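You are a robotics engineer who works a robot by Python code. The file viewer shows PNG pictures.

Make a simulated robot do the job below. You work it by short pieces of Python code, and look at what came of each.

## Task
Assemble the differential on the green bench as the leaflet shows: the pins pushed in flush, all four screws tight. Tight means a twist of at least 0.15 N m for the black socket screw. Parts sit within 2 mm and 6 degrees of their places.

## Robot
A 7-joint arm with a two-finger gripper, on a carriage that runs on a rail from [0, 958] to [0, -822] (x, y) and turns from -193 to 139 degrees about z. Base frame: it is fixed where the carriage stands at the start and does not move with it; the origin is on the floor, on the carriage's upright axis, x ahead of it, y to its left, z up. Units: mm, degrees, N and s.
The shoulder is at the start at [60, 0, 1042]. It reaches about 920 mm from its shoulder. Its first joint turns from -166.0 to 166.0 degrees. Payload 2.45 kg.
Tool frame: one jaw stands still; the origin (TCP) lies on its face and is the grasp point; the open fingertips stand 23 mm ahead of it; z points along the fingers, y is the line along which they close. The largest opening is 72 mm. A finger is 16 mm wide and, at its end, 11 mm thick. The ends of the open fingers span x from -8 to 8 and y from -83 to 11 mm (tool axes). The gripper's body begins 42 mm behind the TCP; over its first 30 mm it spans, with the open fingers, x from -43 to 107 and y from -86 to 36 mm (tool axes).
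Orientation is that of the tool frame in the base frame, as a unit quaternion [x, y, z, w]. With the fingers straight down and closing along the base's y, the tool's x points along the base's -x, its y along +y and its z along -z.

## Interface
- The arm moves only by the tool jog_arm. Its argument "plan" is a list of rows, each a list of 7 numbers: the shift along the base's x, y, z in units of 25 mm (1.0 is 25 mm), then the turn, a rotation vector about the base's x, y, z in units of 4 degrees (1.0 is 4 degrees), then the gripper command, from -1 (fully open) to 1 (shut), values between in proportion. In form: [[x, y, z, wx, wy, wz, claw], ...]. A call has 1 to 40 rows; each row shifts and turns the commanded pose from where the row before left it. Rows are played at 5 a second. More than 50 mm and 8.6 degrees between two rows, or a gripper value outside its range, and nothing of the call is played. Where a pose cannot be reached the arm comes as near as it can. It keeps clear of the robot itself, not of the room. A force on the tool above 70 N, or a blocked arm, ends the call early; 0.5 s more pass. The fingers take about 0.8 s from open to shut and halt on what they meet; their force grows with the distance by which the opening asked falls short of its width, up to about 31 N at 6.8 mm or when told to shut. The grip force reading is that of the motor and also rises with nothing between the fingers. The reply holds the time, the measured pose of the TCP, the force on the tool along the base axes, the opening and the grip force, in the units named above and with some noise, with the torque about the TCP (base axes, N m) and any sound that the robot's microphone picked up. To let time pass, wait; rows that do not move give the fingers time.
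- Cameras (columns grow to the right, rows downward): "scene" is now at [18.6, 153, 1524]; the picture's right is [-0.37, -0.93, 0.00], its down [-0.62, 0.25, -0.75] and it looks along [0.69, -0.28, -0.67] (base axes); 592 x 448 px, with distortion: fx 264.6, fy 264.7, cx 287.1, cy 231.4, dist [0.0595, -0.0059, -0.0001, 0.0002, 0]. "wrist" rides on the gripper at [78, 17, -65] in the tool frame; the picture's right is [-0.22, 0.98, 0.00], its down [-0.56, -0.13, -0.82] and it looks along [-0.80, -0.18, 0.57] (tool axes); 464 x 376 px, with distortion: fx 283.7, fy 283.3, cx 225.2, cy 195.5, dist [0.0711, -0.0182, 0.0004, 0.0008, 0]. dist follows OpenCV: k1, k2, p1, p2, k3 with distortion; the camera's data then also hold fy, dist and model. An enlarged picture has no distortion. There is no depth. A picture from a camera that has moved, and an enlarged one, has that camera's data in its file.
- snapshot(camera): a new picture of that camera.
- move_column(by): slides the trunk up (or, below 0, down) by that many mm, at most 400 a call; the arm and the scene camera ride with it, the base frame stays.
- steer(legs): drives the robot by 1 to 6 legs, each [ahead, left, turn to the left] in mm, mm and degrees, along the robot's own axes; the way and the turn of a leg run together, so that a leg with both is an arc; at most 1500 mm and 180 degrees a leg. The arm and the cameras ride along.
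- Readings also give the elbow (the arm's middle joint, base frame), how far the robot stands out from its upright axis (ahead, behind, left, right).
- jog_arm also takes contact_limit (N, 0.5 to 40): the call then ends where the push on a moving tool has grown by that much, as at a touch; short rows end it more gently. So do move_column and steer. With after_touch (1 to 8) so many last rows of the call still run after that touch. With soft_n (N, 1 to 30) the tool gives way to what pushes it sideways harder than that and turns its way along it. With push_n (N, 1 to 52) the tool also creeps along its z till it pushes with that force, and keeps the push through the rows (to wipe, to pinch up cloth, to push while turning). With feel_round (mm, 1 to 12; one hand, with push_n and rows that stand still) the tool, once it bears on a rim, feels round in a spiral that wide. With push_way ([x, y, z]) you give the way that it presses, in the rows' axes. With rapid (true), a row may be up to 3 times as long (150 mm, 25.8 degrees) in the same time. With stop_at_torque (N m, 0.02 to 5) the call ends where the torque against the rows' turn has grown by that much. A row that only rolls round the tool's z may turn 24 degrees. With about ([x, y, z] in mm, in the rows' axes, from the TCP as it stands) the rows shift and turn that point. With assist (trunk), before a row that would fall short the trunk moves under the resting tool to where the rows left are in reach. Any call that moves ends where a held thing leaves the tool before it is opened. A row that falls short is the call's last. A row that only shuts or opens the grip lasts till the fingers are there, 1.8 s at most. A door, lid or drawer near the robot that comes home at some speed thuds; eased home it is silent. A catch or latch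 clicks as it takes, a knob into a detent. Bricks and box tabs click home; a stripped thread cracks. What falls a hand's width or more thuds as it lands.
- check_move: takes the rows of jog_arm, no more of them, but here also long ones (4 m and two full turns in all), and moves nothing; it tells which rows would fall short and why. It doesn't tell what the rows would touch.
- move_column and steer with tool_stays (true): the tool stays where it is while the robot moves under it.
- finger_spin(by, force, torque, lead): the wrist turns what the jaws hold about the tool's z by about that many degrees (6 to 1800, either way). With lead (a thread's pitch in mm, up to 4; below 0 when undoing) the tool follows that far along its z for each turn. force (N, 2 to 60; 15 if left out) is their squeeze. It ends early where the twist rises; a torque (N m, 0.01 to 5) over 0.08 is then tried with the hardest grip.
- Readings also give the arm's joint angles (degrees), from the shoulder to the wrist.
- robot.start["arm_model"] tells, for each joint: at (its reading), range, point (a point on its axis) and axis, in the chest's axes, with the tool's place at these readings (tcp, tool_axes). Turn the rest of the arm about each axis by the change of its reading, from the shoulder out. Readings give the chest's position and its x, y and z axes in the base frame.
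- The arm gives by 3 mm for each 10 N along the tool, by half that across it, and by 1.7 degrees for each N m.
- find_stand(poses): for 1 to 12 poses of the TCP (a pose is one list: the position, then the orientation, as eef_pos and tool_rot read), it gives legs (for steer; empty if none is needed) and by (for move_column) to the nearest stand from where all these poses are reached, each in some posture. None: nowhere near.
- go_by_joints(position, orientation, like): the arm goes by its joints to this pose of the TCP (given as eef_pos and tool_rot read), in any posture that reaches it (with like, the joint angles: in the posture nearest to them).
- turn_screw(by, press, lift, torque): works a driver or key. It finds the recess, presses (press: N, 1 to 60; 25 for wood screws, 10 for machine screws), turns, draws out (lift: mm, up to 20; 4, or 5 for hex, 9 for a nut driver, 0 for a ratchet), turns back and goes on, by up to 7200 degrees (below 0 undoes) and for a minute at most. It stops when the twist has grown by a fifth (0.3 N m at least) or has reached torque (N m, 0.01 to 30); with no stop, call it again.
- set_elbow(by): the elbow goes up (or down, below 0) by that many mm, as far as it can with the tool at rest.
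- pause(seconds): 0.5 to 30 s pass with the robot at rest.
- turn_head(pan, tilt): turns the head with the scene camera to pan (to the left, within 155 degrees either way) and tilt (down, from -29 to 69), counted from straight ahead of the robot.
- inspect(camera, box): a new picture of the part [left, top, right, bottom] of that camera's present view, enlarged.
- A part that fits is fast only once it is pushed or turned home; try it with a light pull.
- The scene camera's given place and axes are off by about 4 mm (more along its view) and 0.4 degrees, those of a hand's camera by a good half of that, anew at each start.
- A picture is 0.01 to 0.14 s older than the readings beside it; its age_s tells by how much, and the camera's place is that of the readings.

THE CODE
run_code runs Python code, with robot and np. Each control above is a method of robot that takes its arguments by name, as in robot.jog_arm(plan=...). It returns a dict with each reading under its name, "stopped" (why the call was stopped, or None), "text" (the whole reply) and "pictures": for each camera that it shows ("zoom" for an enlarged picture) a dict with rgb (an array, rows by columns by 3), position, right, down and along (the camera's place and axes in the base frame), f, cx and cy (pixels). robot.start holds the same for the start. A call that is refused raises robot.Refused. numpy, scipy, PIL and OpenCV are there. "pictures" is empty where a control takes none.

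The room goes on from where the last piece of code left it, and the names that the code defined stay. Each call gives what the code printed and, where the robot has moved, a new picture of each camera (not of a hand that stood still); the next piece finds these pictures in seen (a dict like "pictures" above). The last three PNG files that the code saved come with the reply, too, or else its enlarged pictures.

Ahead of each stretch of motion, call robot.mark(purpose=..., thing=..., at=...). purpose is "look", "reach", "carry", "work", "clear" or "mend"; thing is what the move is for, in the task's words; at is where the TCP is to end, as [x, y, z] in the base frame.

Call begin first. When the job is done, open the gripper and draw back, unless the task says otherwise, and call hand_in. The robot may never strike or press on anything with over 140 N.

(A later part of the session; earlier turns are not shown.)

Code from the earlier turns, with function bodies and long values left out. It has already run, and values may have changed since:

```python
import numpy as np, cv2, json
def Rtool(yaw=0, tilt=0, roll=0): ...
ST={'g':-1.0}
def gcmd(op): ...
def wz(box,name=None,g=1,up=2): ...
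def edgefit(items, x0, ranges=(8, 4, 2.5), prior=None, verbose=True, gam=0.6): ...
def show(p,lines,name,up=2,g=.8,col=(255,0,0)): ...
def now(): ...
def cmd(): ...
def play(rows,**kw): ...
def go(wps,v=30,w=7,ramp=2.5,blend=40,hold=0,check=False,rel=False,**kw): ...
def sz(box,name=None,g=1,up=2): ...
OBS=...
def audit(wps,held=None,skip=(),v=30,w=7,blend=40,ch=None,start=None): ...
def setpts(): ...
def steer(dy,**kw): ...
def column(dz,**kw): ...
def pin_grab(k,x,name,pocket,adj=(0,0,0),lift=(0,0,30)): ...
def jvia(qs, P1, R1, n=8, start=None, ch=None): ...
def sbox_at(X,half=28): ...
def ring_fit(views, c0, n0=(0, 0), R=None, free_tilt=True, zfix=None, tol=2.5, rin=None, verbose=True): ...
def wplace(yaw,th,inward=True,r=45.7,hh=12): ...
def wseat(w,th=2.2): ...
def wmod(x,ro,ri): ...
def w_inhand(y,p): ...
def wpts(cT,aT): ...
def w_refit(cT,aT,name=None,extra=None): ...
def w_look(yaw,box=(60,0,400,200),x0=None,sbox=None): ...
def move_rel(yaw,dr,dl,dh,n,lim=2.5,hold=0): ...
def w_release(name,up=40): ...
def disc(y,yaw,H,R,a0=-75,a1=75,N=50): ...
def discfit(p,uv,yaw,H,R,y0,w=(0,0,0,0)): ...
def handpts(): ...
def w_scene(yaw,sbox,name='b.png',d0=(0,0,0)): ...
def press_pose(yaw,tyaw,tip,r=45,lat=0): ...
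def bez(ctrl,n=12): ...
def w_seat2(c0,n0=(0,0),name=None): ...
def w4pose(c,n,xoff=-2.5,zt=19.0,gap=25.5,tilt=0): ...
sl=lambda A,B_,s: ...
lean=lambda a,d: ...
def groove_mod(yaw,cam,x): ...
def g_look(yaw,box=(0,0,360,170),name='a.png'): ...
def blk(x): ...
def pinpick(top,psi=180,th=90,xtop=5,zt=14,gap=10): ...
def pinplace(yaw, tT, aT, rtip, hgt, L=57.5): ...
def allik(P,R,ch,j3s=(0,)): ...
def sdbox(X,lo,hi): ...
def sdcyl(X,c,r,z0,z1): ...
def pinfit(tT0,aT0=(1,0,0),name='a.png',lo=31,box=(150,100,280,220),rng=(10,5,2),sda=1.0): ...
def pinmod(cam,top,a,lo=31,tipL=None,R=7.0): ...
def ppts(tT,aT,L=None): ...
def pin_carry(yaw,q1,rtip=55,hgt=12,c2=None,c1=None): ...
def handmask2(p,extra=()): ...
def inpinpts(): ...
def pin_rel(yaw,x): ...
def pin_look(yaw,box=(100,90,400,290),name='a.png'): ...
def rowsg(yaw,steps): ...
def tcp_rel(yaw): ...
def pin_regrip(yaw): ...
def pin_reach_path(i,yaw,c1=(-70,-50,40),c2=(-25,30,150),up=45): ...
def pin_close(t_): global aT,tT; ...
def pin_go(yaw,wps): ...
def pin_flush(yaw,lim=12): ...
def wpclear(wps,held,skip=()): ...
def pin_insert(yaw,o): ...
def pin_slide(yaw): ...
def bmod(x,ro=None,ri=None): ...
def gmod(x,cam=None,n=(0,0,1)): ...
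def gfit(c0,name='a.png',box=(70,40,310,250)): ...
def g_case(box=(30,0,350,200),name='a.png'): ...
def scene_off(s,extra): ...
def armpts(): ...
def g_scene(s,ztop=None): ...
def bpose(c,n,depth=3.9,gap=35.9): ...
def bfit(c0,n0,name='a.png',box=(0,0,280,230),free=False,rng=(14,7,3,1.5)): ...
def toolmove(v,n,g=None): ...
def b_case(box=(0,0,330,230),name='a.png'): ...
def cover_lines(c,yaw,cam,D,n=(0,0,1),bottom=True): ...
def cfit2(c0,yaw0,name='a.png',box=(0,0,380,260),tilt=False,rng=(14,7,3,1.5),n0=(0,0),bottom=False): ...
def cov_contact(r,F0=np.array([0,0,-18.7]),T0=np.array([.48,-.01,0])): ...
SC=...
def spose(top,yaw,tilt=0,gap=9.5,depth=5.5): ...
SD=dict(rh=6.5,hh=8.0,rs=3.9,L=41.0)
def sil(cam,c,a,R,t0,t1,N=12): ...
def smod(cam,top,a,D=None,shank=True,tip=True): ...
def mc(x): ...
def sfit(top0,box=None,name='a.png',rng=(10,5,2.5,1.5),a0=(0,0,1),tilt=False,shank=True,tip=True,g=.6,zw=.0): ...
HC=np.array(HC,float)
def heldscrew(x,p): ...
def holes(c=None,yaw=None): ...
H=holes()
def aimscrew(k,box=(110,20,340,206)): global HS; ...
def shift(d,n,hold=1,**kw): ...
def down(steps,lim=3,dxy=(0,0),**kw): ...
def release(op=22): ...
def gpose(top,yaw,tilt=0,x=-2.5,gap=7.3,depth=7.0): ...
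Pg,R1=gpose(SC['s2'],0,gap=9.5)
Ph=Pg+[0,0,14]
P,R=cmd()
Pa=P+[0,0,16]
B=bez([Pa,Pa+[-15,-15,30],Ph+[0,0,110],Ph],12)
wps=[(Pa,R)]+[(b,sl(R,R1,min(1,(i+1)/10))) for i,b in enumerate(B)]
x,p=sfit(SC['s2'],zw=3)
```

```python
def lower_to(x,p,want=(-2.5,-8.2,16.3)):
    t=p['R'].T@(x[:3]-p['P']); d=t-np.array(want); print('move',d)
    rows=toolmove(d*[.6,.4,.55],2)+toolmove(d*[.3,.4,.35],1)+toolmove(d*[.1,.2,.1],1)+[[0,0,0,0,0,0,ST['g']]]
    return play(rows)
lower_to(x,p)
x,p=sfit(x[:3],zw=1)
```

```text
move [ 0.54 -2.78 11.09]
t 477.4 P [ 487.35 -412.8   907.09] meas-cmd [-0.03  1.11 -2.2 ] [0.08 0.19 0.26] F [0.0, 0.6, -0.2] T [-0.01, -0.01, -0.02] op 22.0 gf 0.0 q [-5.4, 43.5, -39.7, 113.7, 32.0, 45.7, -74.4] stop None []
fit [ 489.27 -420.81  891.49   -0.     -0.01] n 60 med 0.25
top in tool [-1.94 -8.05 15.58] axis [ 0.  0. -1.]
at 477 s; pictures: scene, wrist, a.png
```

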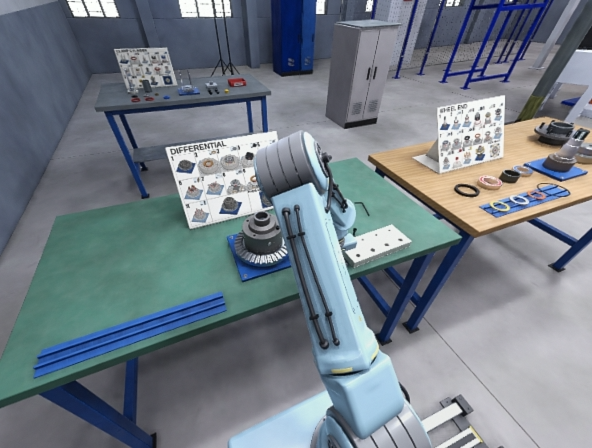

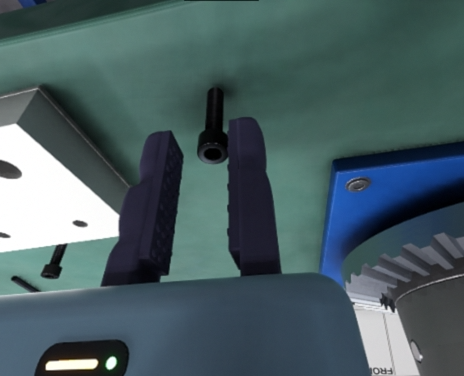

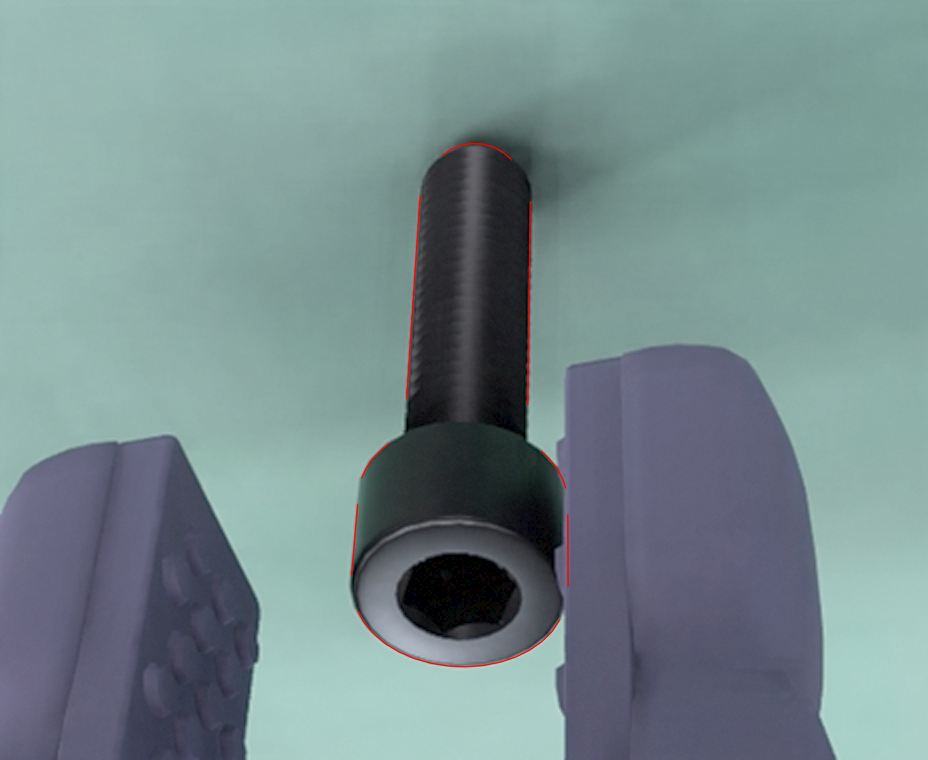

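```python
def closeon(x,p):
    t=p['R'].T@(x[:3]-p['P']); dy=float(np.clip(t[1]+7.0,-2.5,0))
    return play(toolmove([0,dy/2,0],1,gcmd(18))+toolmove([0,dy/2,0],1,gcmd(15))+[[0,0,0,0,0,0,gcmd(o)] for o in (12,9,7,7)])
closeon(x,p)
OBS.pop('s2')
x,p=sfit(x[:3],zw=1,tilt=True); HS=heldscrew(x,p); tipT=HS[0]-HS[1]*SD['L']; print(tipT)
R1=Rtool(-45); Ph=H['B']+[0,0,7]-R1@tipT; P,R=cmd()
Pa=P+[0,0,25]
B=bez([Pa,Pa+[0,10,90],Ph+[-45,-10,45],Ph],12)
wps=[(Pa,R)]+[(b,sl(R,R1,min(1,(i+1)/10))) for i,b in enumerate(B)]
heldS=np.array([HS[0]-HS[1]*t for t in np.linspace(0,40.2,6)])
audit(wps,held=heldS,skip=('bench',),v=30,blend=12)
```

```text
t 479.4 P [ 488.   -413.86  907.39] meas-cmd [ 0.78  0.88 -1.42] [0.1  0.21 0.23] F [-0.2, 0.2, 0.8] T [-0.02, -0.04, 0.0] op 12.1 gf 31.2 q [-5.3, 43.4, -39.7, 113.7, 31.8, 45.8, -74.4] stop None ['mean force: [-0.11, -0.03, 0.18]']
fit [ 490.26 -420.29  891.37   -0.25    0.36] n 41 med 0.04
top in tool [-2.31 -6.47 16.  ] axis [ 0.01  0.01 -1.  ]
[-2.68 -6.81 56.19]
14 rows; maxstep [ 3.  3.  0.  4.  6.  3. 10.] ikerr 0.0 minJ6 46.0 end [-26.  42. -40.  86.   8.  74.   5.] 
 {'finger': ('cover', 23.1, 13), 'body': ('cover', 67.0, 13), 'wrist': ('cover', 107.4, 13), 'arm': ('cover', 146.2, 13), 'held': ('cover', 7.0, 13)}
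every row is in reach
at 479 s; pictures: scene, wrist, a.png
```

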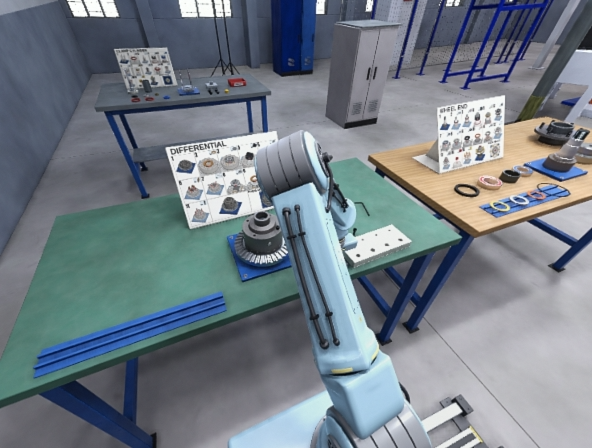

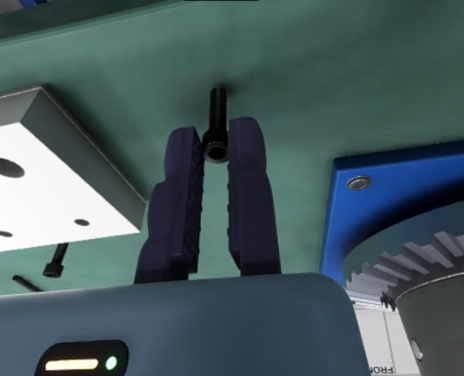

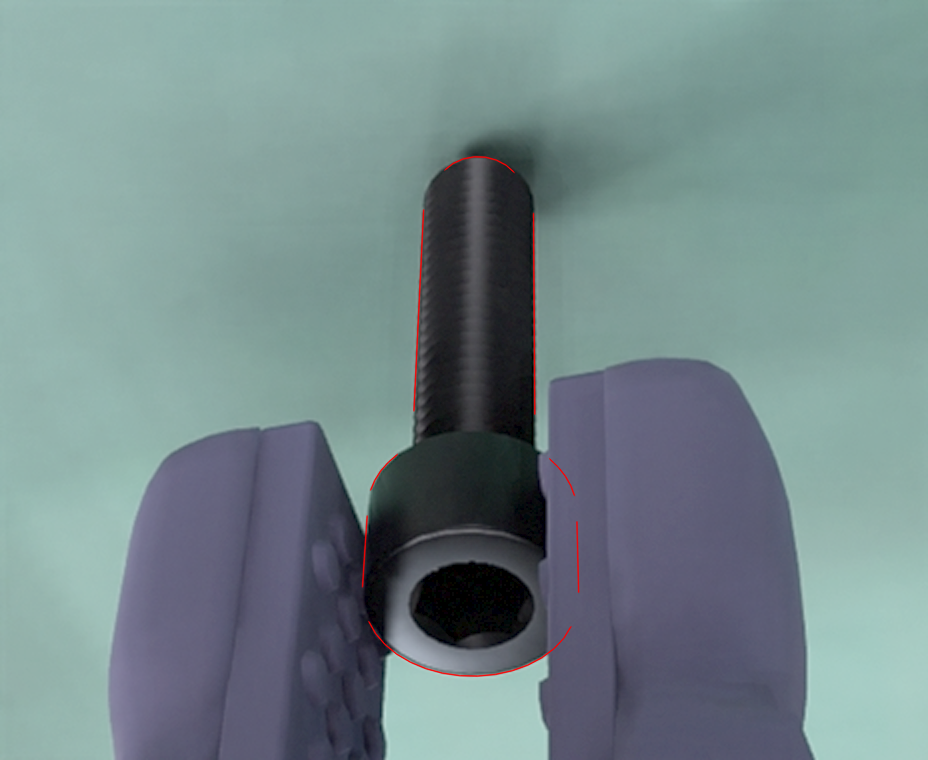

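```python
OBS['hA']=lambda X:sdcyl(X,H['A'],6.4,967,981)
robot.mark(purpose='carry',thing='screw',at=[float(a) for a in Ph-[0,0,34]])
print(min(OBS['hA'](heldS@w[1].T+w[0]).min() for w in wps))
go(wps,v=28,w=7,blend=12,ramp=3.5,hold=1)
hh,tip=aimscrew('B')
```

```text
52.22911963885356
t 483.1 P [ 624.25 -206.08 1029.27] meas-cmd [-0.16  1.08 -2.02] [0.08 0.32 0.32] F [0.0, 0.3, -0.2] T [-0.03, -0.01, 0.01] op 12.1 gf 30.8 q [-35.3, 49.9, -59.5, 85.9, 20.3, 83.5, -9.8] stop None []
fit [ 621.35 -212.27 1013.18    0.05    0.15] n 41 med 0.24
top in tool [-2.38 -6.39 16.11] axis [ 0.01  0.01 -1.  ]
fit [ 659.54 -252.19  939.65    0.12   -0.01   -0.  ] n 123 med 0.24
in tool: top [-57.63  -7.91  22.42] axis [ 0. -0. -1.]
fit [ 620.96 -213.57] n 23 med 0.21
hole(cover fit) [ 621.01 -213.83  967.65] hole(own) [ 620.96 -213.57  967.65] tip [ 621.12 -212.83  972.98] err [-0.17 -0.74 -5.33] in tool [-0.43 -0.63  5.33] axis [0.01 0.01 1.  ]
at 483 s; pictures: scene, wrist, b.png, c.png, a.png
```

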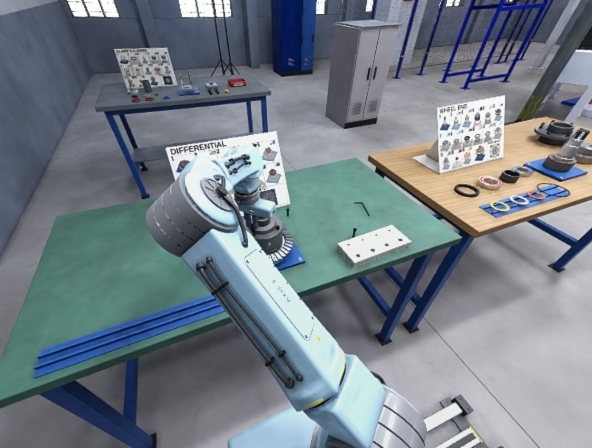

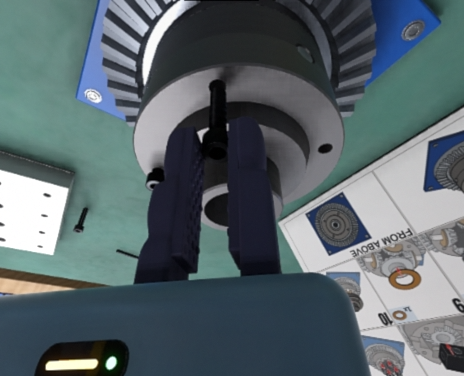

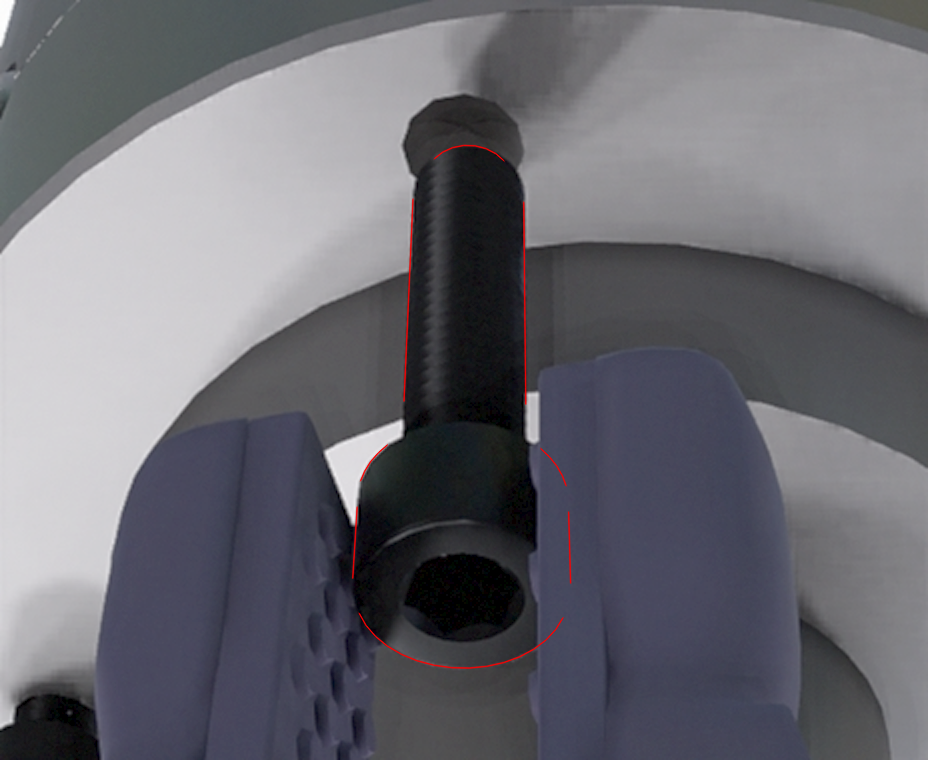

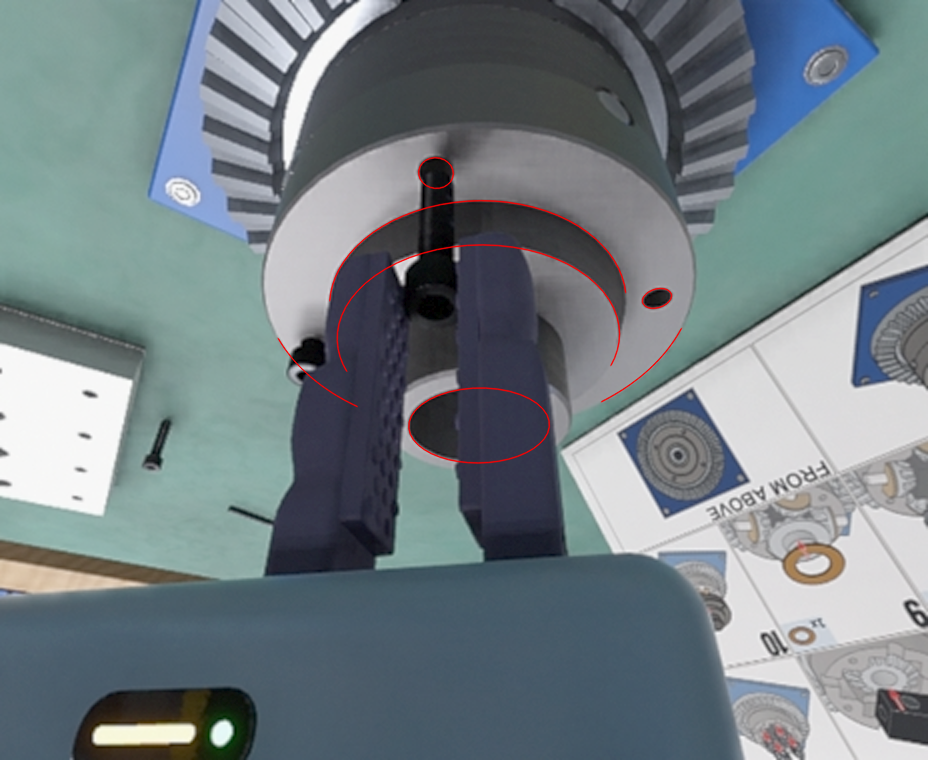

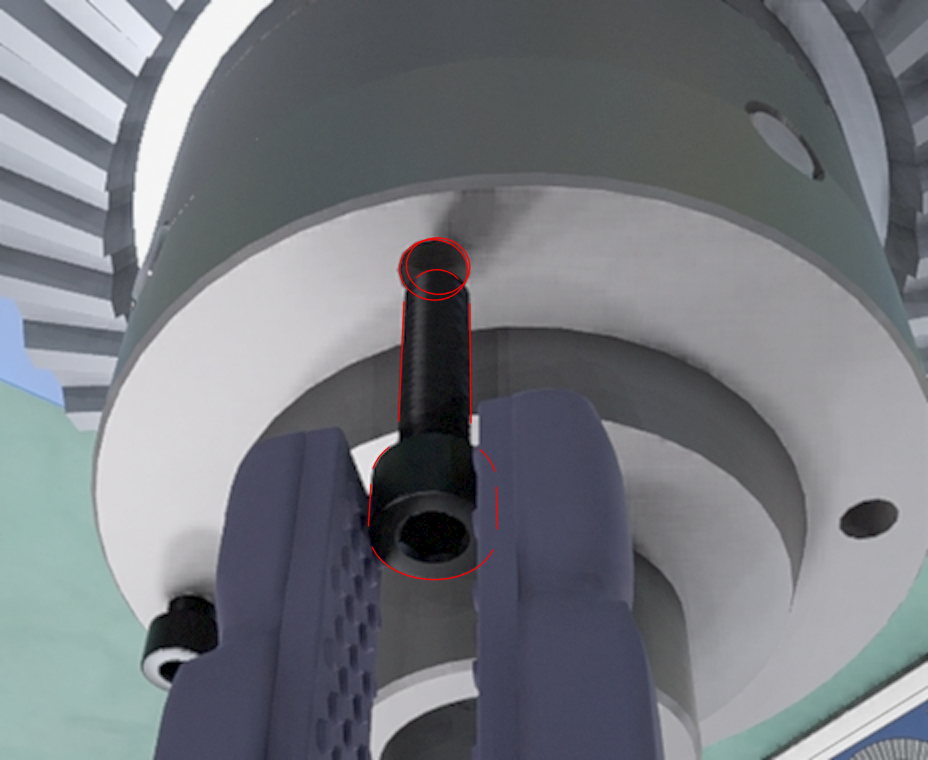

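```python
e=hh-tip
shift([e[0],e[1],e[2]+2.0],2)
hh,tip=aimscrew('B'); e=hh-tip
def insert(k,e):
    z0=now()[0][2]
    rows=[[float(e[0]/25),float(e[1]/25),-1.0/25,0,0,0,ST['g']]]+[[0,0,-s/25,0,0,0,ST['g']] for s in (1.2,1.5,2,3,4,4,4,3,2,1.5,1,1,1,1,1,1)]
    play(rows,contact_limit=3); print('went',z0-now()[0][2])
    xc,pc=cfit2(HC[:3],HC[3],name='c.png',box=(0,40,464,340))
    P,R=now(); print('head top h',(P+R@HS[0])[2]-xc[2],(P+R@HS[0])[:2]-holes(xc[:3],xc[3])[k][:2])
    p=wz([160,90,290,196],'a.png',g=.6)
if np.linalg.norm(e[:2])<.55: insert('B',e)
```

```text
t 483.7 P [ 624.82 -206.35 1024.88] meas-cmd [ 0.8   1.47 -2.98] [0.03 0.22 0.41] F [0.7, 0.3, -0.7] T [-0.03, -0.03, 0.02] op 12.1 gf 30.7 q [-35.2, 50.1, -59.3, 86.2, 20.8, 82.8, -9.9] stop None []
fit [ 621.96 -212.59 1008.73    0.01   -0.1 ] n 41 med 0.24
top in tool [-2.4  -6.41 16.16] axis [ 0.01  0.01 -1.  ]
fit [ 660.2  -251.41  939.34    0.22   -0.01    0.  ] n 120 med 0.25
in tool: top [-56.89  -7.25  18.4 ] axis [ 0. -0. -1.]
fit [ 621.6 -213.1] n 0 med nan
hole(cover fit) [ 621.6  -213.1   967.34] hole(own) [ 621.6  -213.1   967.34] tip [ 621.75 -213.11  968.53] err [-0.15  0.   -1.2 ] in tool [ 0.1 -0.1  1.2] axis [0.01 0.01 1.  ]
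t 487.3 P [ 624.08 -207.34  996.59] meas-cmd [-0.07 -0.05  2.98] [0.07 0.16 0.3 ] F [0.3, -0.3, 0.1] T [0.0, 0.02, -0.03] op 12.1 gf 31.6 q [-35.4, 52.5, -59.1, 88.3, 25.0, 79.6, -11.0] stop stopped in row 16: the force on the tool changed by as much as was asked; the commanded pose now lies on the row's line, as far along as the tool got []
went 28.287131432479555
fit [ 659.92 -251.85  939.14    0.21   -0.     -0.  ] n 69 med 0.25
in tool: top [-56.73  -6.56  -9.71] axis [ 0. -0. -1.]
head top h 41.29556302931212 [-0.11 -0.03]
at 487 s; pictures: scene, wrist, b.png, c.png, a.png
```

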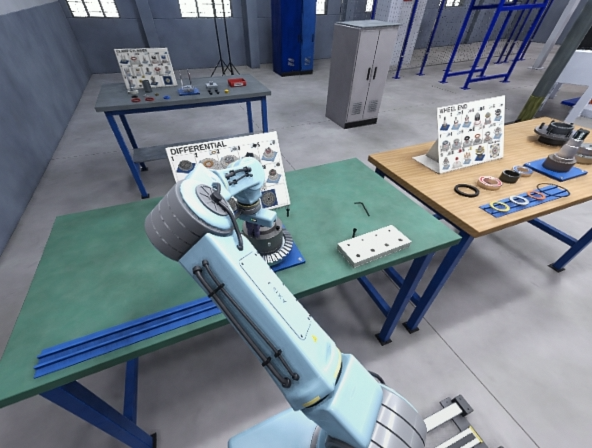

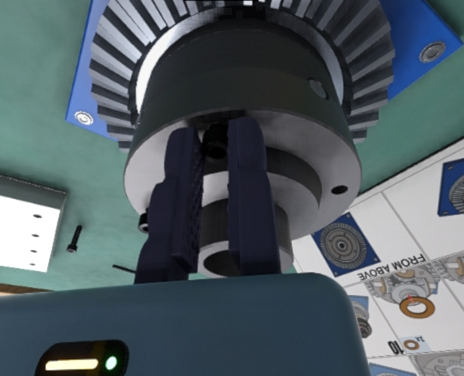

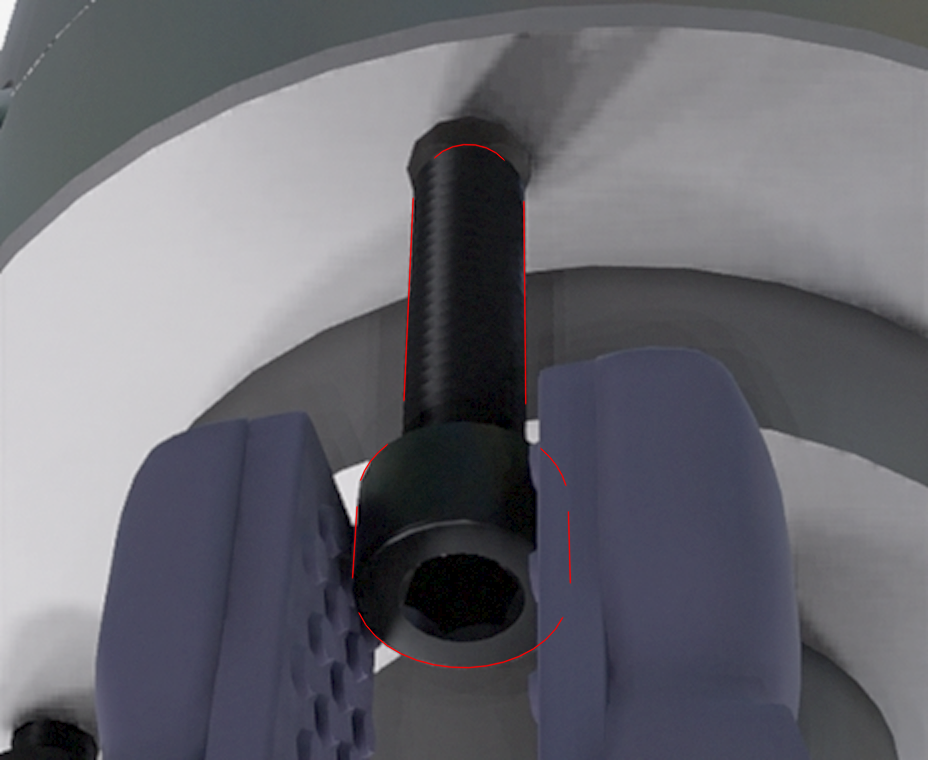

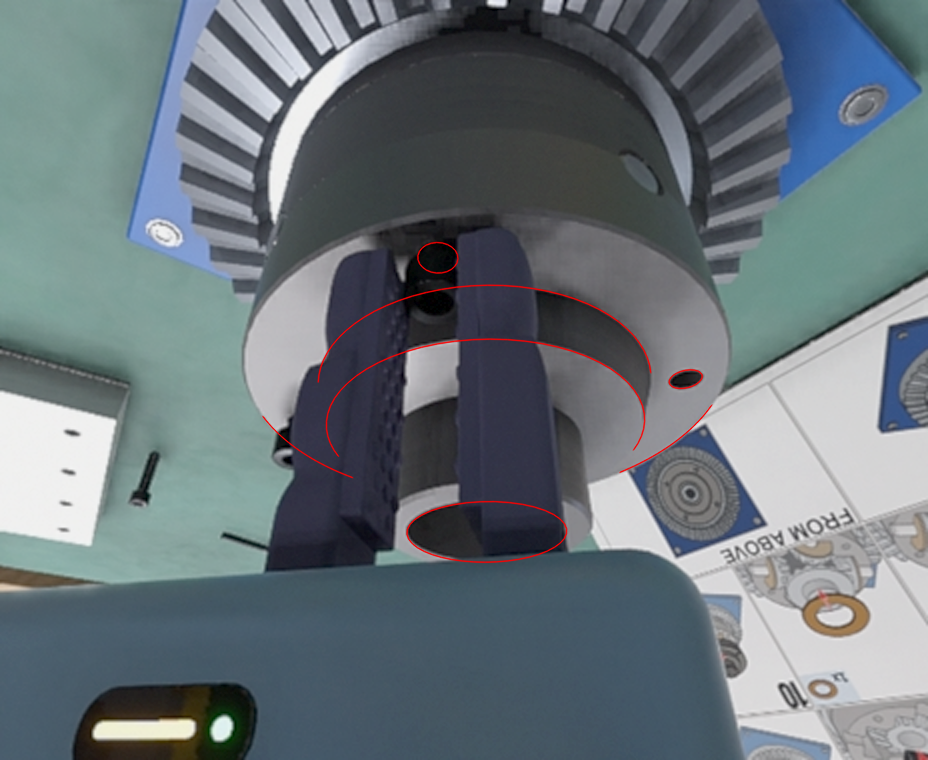

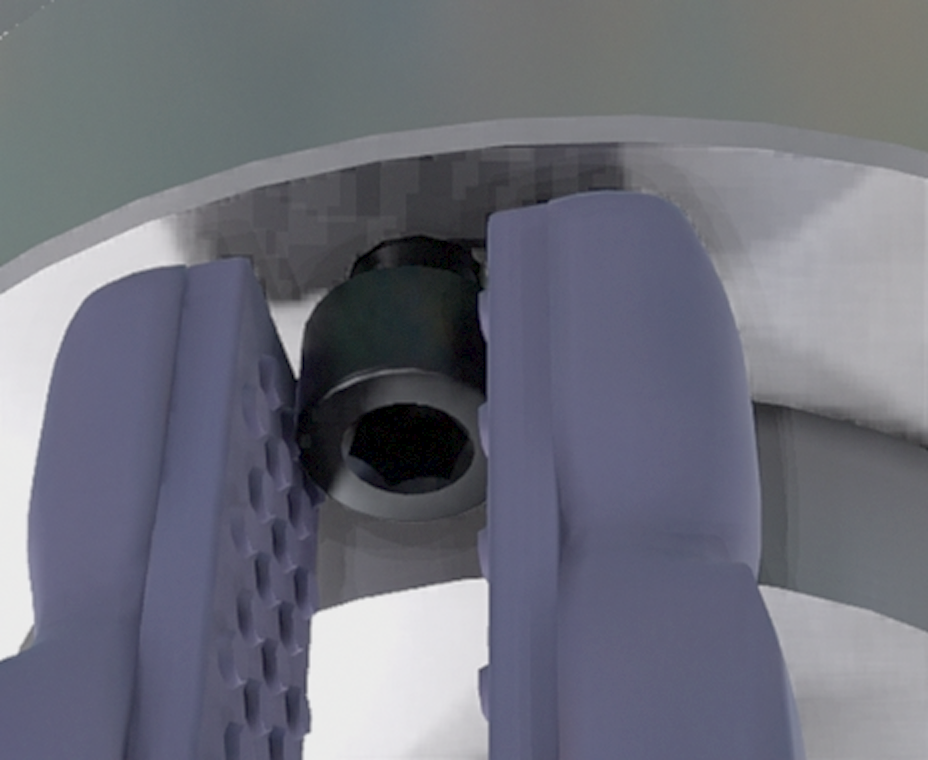

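```python
c=SC['s3'].copy(); s=sz(sbox_at(c-[0,0,20],22)); 
m=lambda x:smod(s['position'],np.r_[x,890.2],[0,0,1])
x=edgefit([(s,m)],c[:2],(14,7,3)); show(s,m(x),'a.png',g=.7); SC['s3'][:2]=x-[.5,-1]
s=sz(sbox_at(np.array([735,-715,853]),26),'b.png',g=.7)
s2_=sz([160,125,300,230],'c.png',g=1)
```

```text
fit [ 808.28 -402.53] n 68 med 0.26
at 487 s; pictures: a.png, b.png, c.png
```

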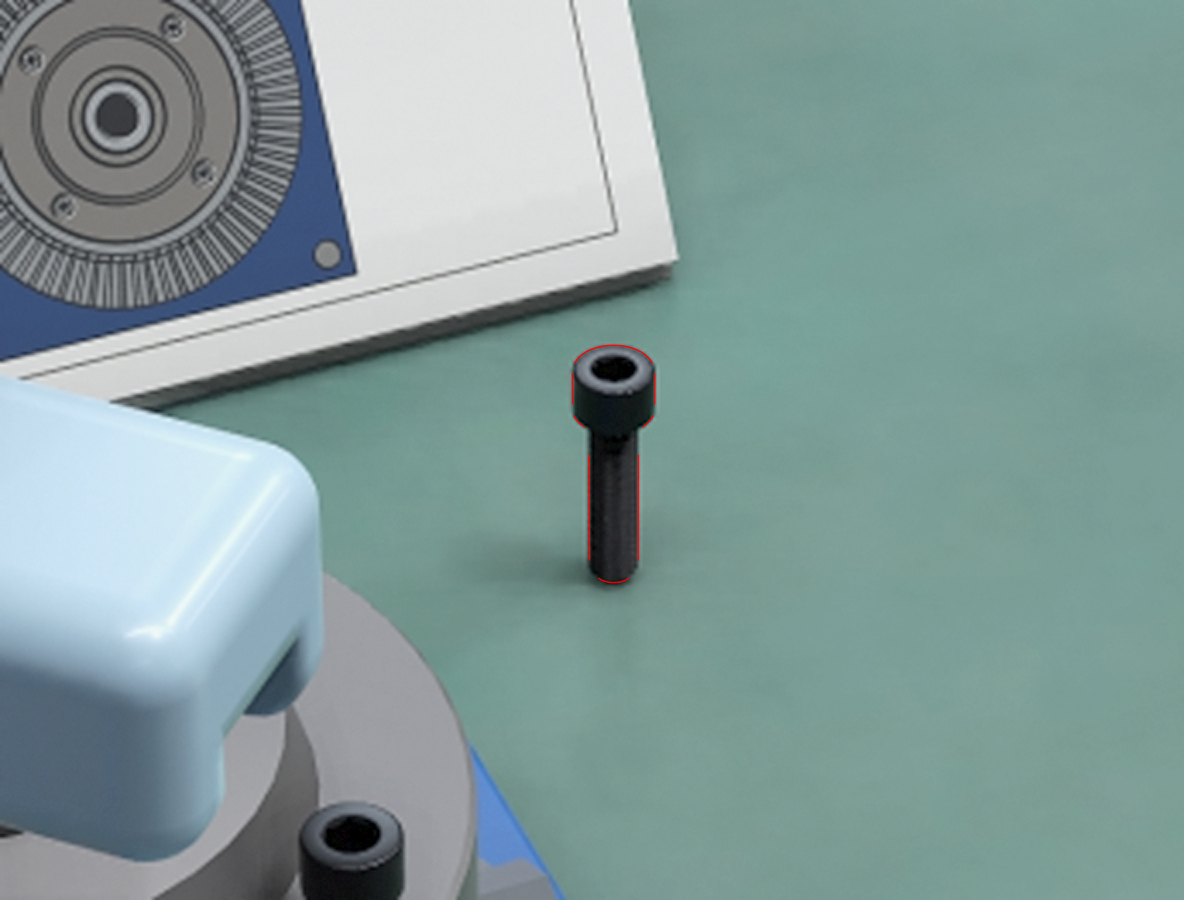

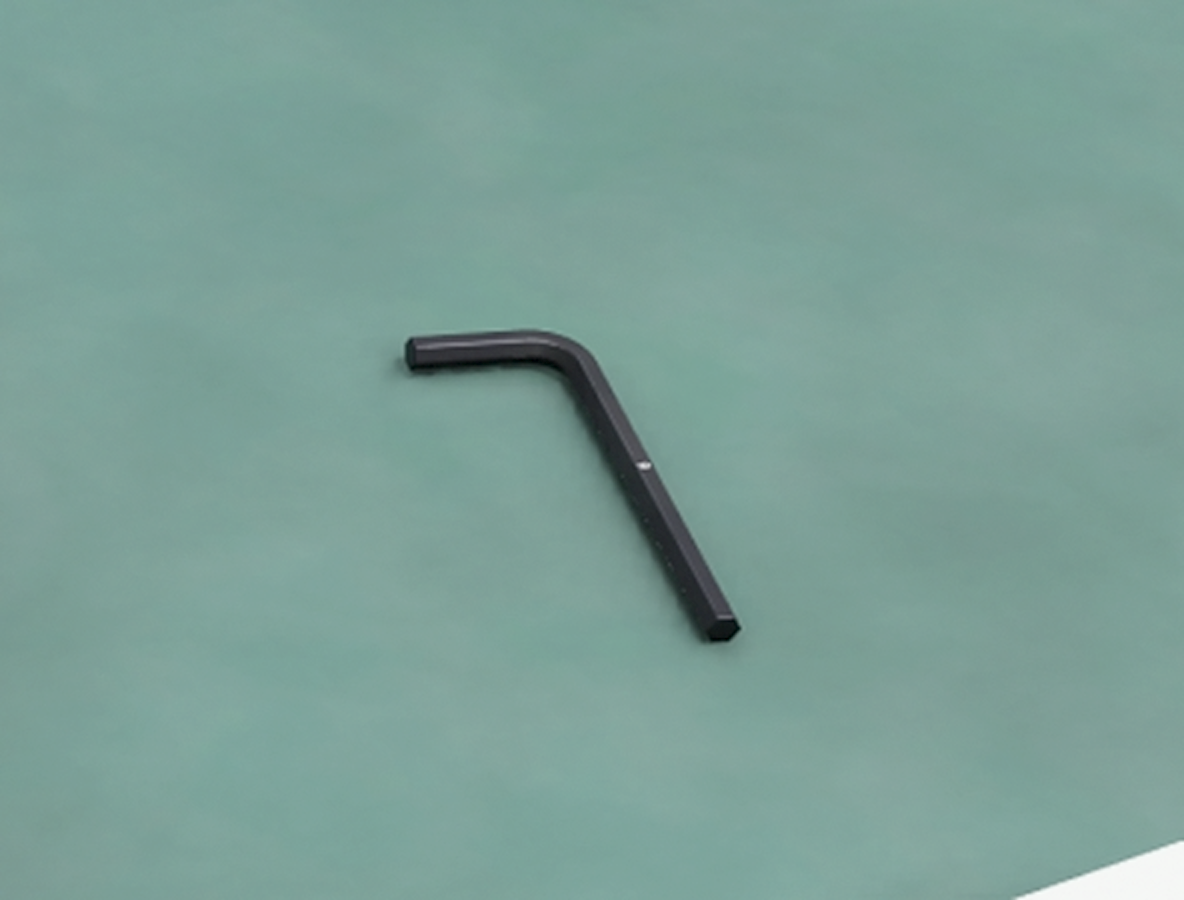

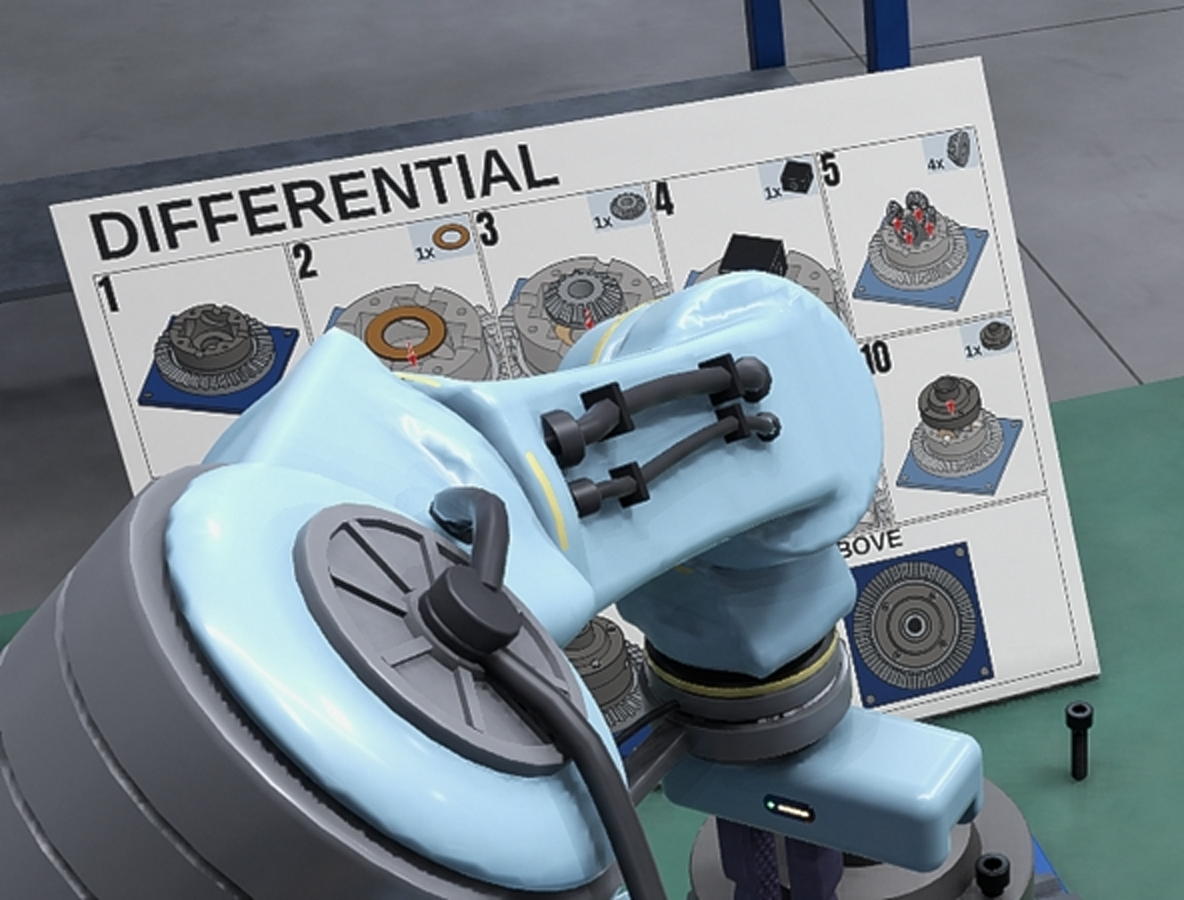

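```python
OBS['hB']=lambda X:sdcyl(X,H['B'],6.4,967,981)
rows=release()
rows+=[[0,0,s/25,0,0,0,gcmd(22)] for s in (4,9)]+[[-3/25,0,14/25,0,0,0,gcmd(22)],[-7/25,-3/25,14/25,0,0,.5,gcmd(22)],[-6/25,-5/25,7/25,0,0,1,gcmd(22)]]
play(rows)
Pg,R1=gpose(SC['s4'],0,x=2.5,gap=9.5); Ph=Pg+[0,0,14]
robot.mark(purpose='reach',thing='screw',at=[float(a) for a in Pg])
steer(-185)
P,R=cmd()
B=bez([P,P+[0,-90,0],Ph+[0,0,90],Ph],12)
wps=[(b,sl(R,R1,min(1,(i+1)/10))) for i,b in enumerate(B)]
audit(wps,v=28,w=7,blend=12)
c=SC['s4'].copy(); s=sz(sbox_at(c-[0,0,20],22)); 
m=lambda x:smod(s['position'],np.r_[x,890.2],[0,0,1])
x=edgefit([(s,m)],c[:2],(14,7,3)); show(s,m(x),'a.png',g=.7)
```

```text
t 490.0 P [ 609.85 -213.37 1044.75] meas-cmd [0.9  1.13 0.19] [-0.01 -0.24 -0.55] F [0.0, 0.2, 0.1] T [-0.01, 0.01, -0.01] op 22.2 gf 0.1 q [-36.0, 46.3, -59.2, 88.9, 18.2, 81.9, -15.0] stop None []
t 491.7 P [ 610.59 -404.16 1044.27] meas-cmd [ 1.32 -5.05 -0.35] [-0.05 -0.11 -0.87] F [0.6, -1.0, -0.2] T [0.0, 0.05, -0.03] op 22.2 gf 0.1 q [-36.0, 46.4, -59.2, 88.9, 18.3, 81.9, -14.9] stop None []
[0.5, -418.2, -0.0] [0.1, -418.7, 1050.2]
11 rows; maxstep [3. 3. 0. 1. 4. 2. 9.] ikerr 0.0 minJ6 73.0 end [-18.  60. -59.  92.  37.  73. -78.] 
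 {'finger': ('s4', 3.9, 10), 'body': ('s4', 68.2, 10), 'wrist': ('s4', 106.2, 10), 'arm': ('s4', 145.8, 10)}
every row is in reach
fit [ 600.12 -582.61] n 74 med 0.25
at 492 s; pictures: scene, wrist, a.png
```

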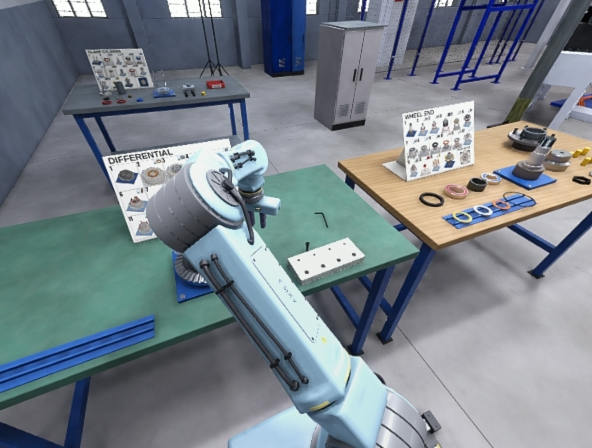

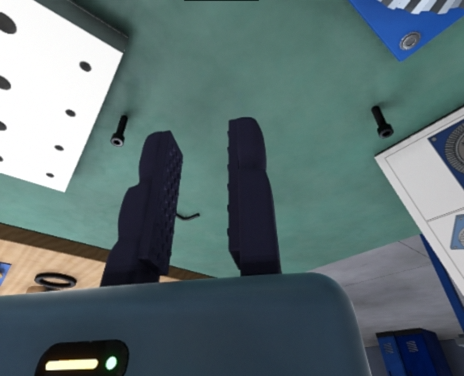

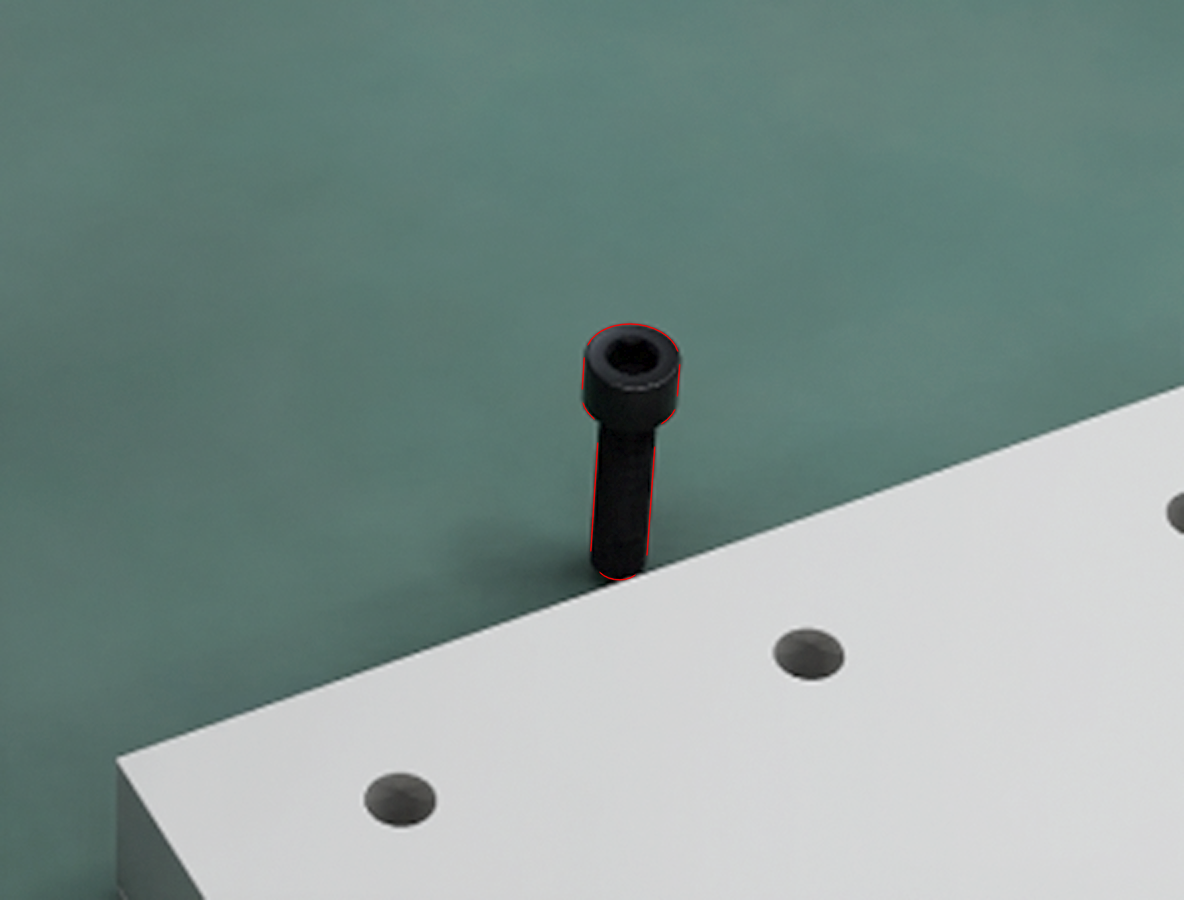

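```python
SC['s4']=np.array([599.6,-581.3,890.2]); Pg,R1=gpose(SC['s4'],0,x=2.5,gap=9.8); Ph=Pg+[0,0,16]
B=bez([P,P+[0,-90,0],Ph+[0,0,90],Ph],12)
wps=[(b,sl(R,R1,min(1,(i+1)/10))) for i,b in enumerate(B)]
go(wps,v=26,w=7,blend=12,ramp=3.5,hold=1)
x,p=sfit(SC['s4'],zw=1)
```

```text
t 495.3 P [ 601.15 -570.05  921.26] meas-cmd [-1.18  1.81 -1.17] [ 0.2   0.04 -0.25] F [-0.1, 0.3, 1.2] T [-0.03, -0.01, 0.0] op 22.2 gf 0.0 q [-9.1, 51.2, -40.2, 92.1, 23.5, 60.9, -62.3] stop None []
fit [ 598.8  -581.85  890.76    0.     -0.18] n 74 med 0.01
top in tool [  2.28 -11.91  30.46] axis [ 0.  0. -1.]
at 495 s; pictures: scene, wrist, a.png
```

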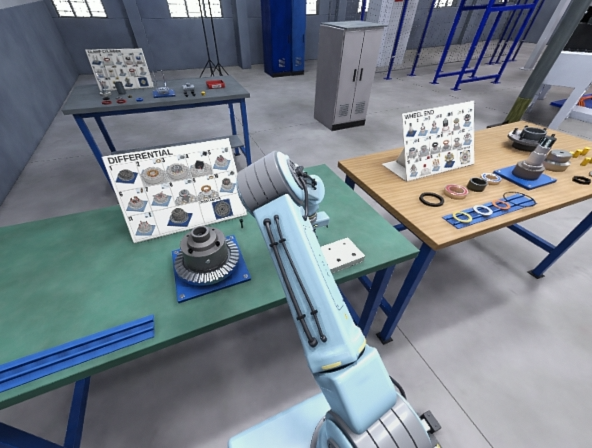

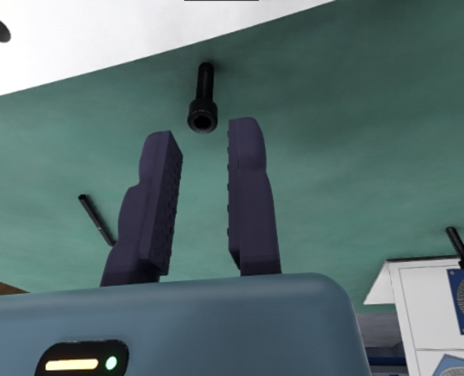

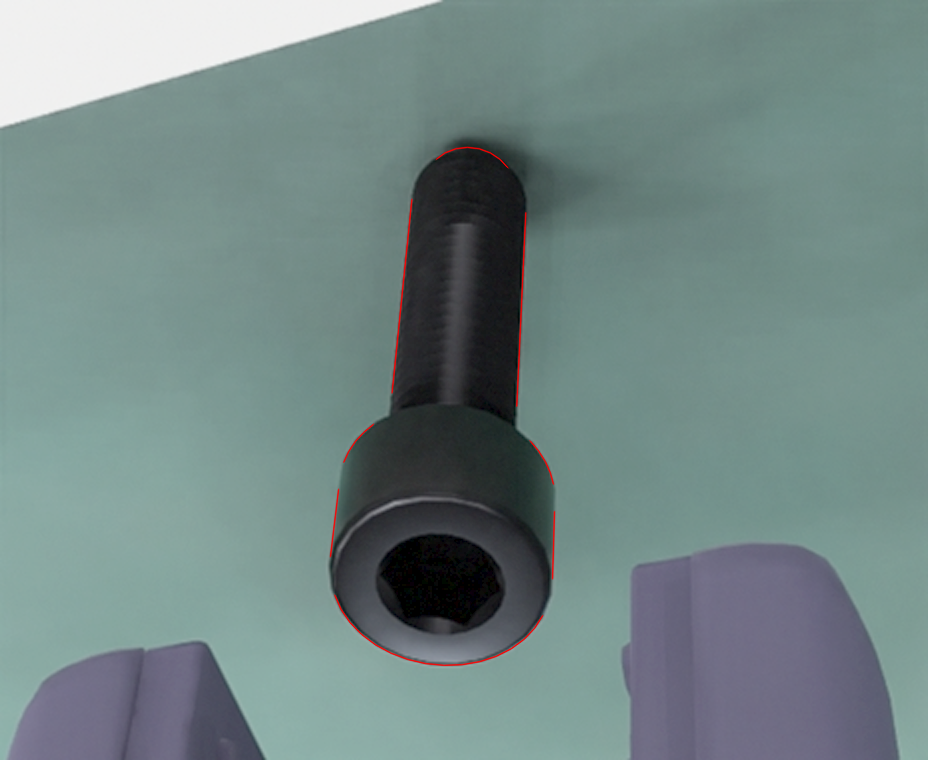

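```python
lower_to(x,p,want=(2.3,-8.2,16.5))
x,p=sfit(x[:3],zw=1)
t=p['R'].T@(x[:3]-p['P'])
if abs(t[0]-2.3)<2 and -9.5<t[1]<-6.5 and 14.5<t[2]<18:
    closeon(x,p); OBS.pop('s4')
    x,p=sfit(x[:3],zw=1,tilt=True); HS=heldscrew(x,p); tipT=HS[0]-HS[1]*SD['L']; print(tipT)
    R1=Rtool(45); Ph=H['D']+[0,0,7]-R1@tipT; P,R=cmd()
    Pa=P+[0,0,35]
    B=bez([Pa,Pa+[15,20,150],Ph+[35,-30,130],Ph+[5,3,12]],14)
    wps=[(Pa,R)]+[(b,sl(R,R1,min(1,(i+1)/11))) for i,b in enumerate(B)]+[(Ph,R1)]
    heldS=np.array([HS[0]-HS[1]*t for t in np.linspace(0,40.2,6)])
    audit(wps,held=heldS,skip=('bench',),v=30,blend=12)
    print([round(OBS['cover'](heldS@w[1].T+w[0]).min()) for w in wps])
```

```text
move [-0.02 -3.71 13.96]
t 496.3 P [ 602.24 -574.09  908.91] meas-cmd [0.38 1.06 1.06] [ 0.14  0.06 -0.18] F [0.7, -0.4, -0.6] T [-0.04, 0.04, -0.02] op 22.2 gf 0.0 q [-8.1, 52.4, -39.4, 91.9, 24.6, 59.6, -62.7] stop None []
fit [ 599.03 -581.57  891.16    0.     -0.01] n 62 med 0.23
top in tool [ 3.16 -7.55 17.73] axis [ 0.  0. -1.]
t 498.2 P [ 600.97 -575.62  907.49] meas-cmd [-1.27 -0.37 -0.92] [0.04 0.05 0.09] F [-0.5, 0.1, 0.2] T [-0.01, -0.03, 0.02] op 11.7 gf 17.6 q [-7.9, 52.3, -39.2, 92.1, 24.6, 59.3, -63.0] stop None ['mean force: [-0.09, -0.01, 0.09]']
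fit [ 598.32 -581.76  890.7     0.36   -0.37] n 44 med 0.24
top in tool [ 2.64 -6.17 16.78] axis [-0.01 -0.   -1.  ]
[ 2.84 -5.97 56.97]
21 rows; maxstep [2. 3. 0. 4. 4. 4. 2.] ikerr 0.0 minJ6 60.0 end [-33.  58. -39.  52.   4.  95. -71.] 
 {'finger': ('holder', 17.1, 0), 'body': ('cover', 67.8, 20), 'wrist': ('cover', 108.2, 20), 'arm': ('cover', 147.0, 20), 'held': ('cover', 7.0, 20)}
every row is in reach
[270, 261, 243, 219, 191, 162, 134, 109, 91, 69, 50, 38, 30, 31, 17, 7]
at 498 s; pictures: scene, wrist, a.png
```

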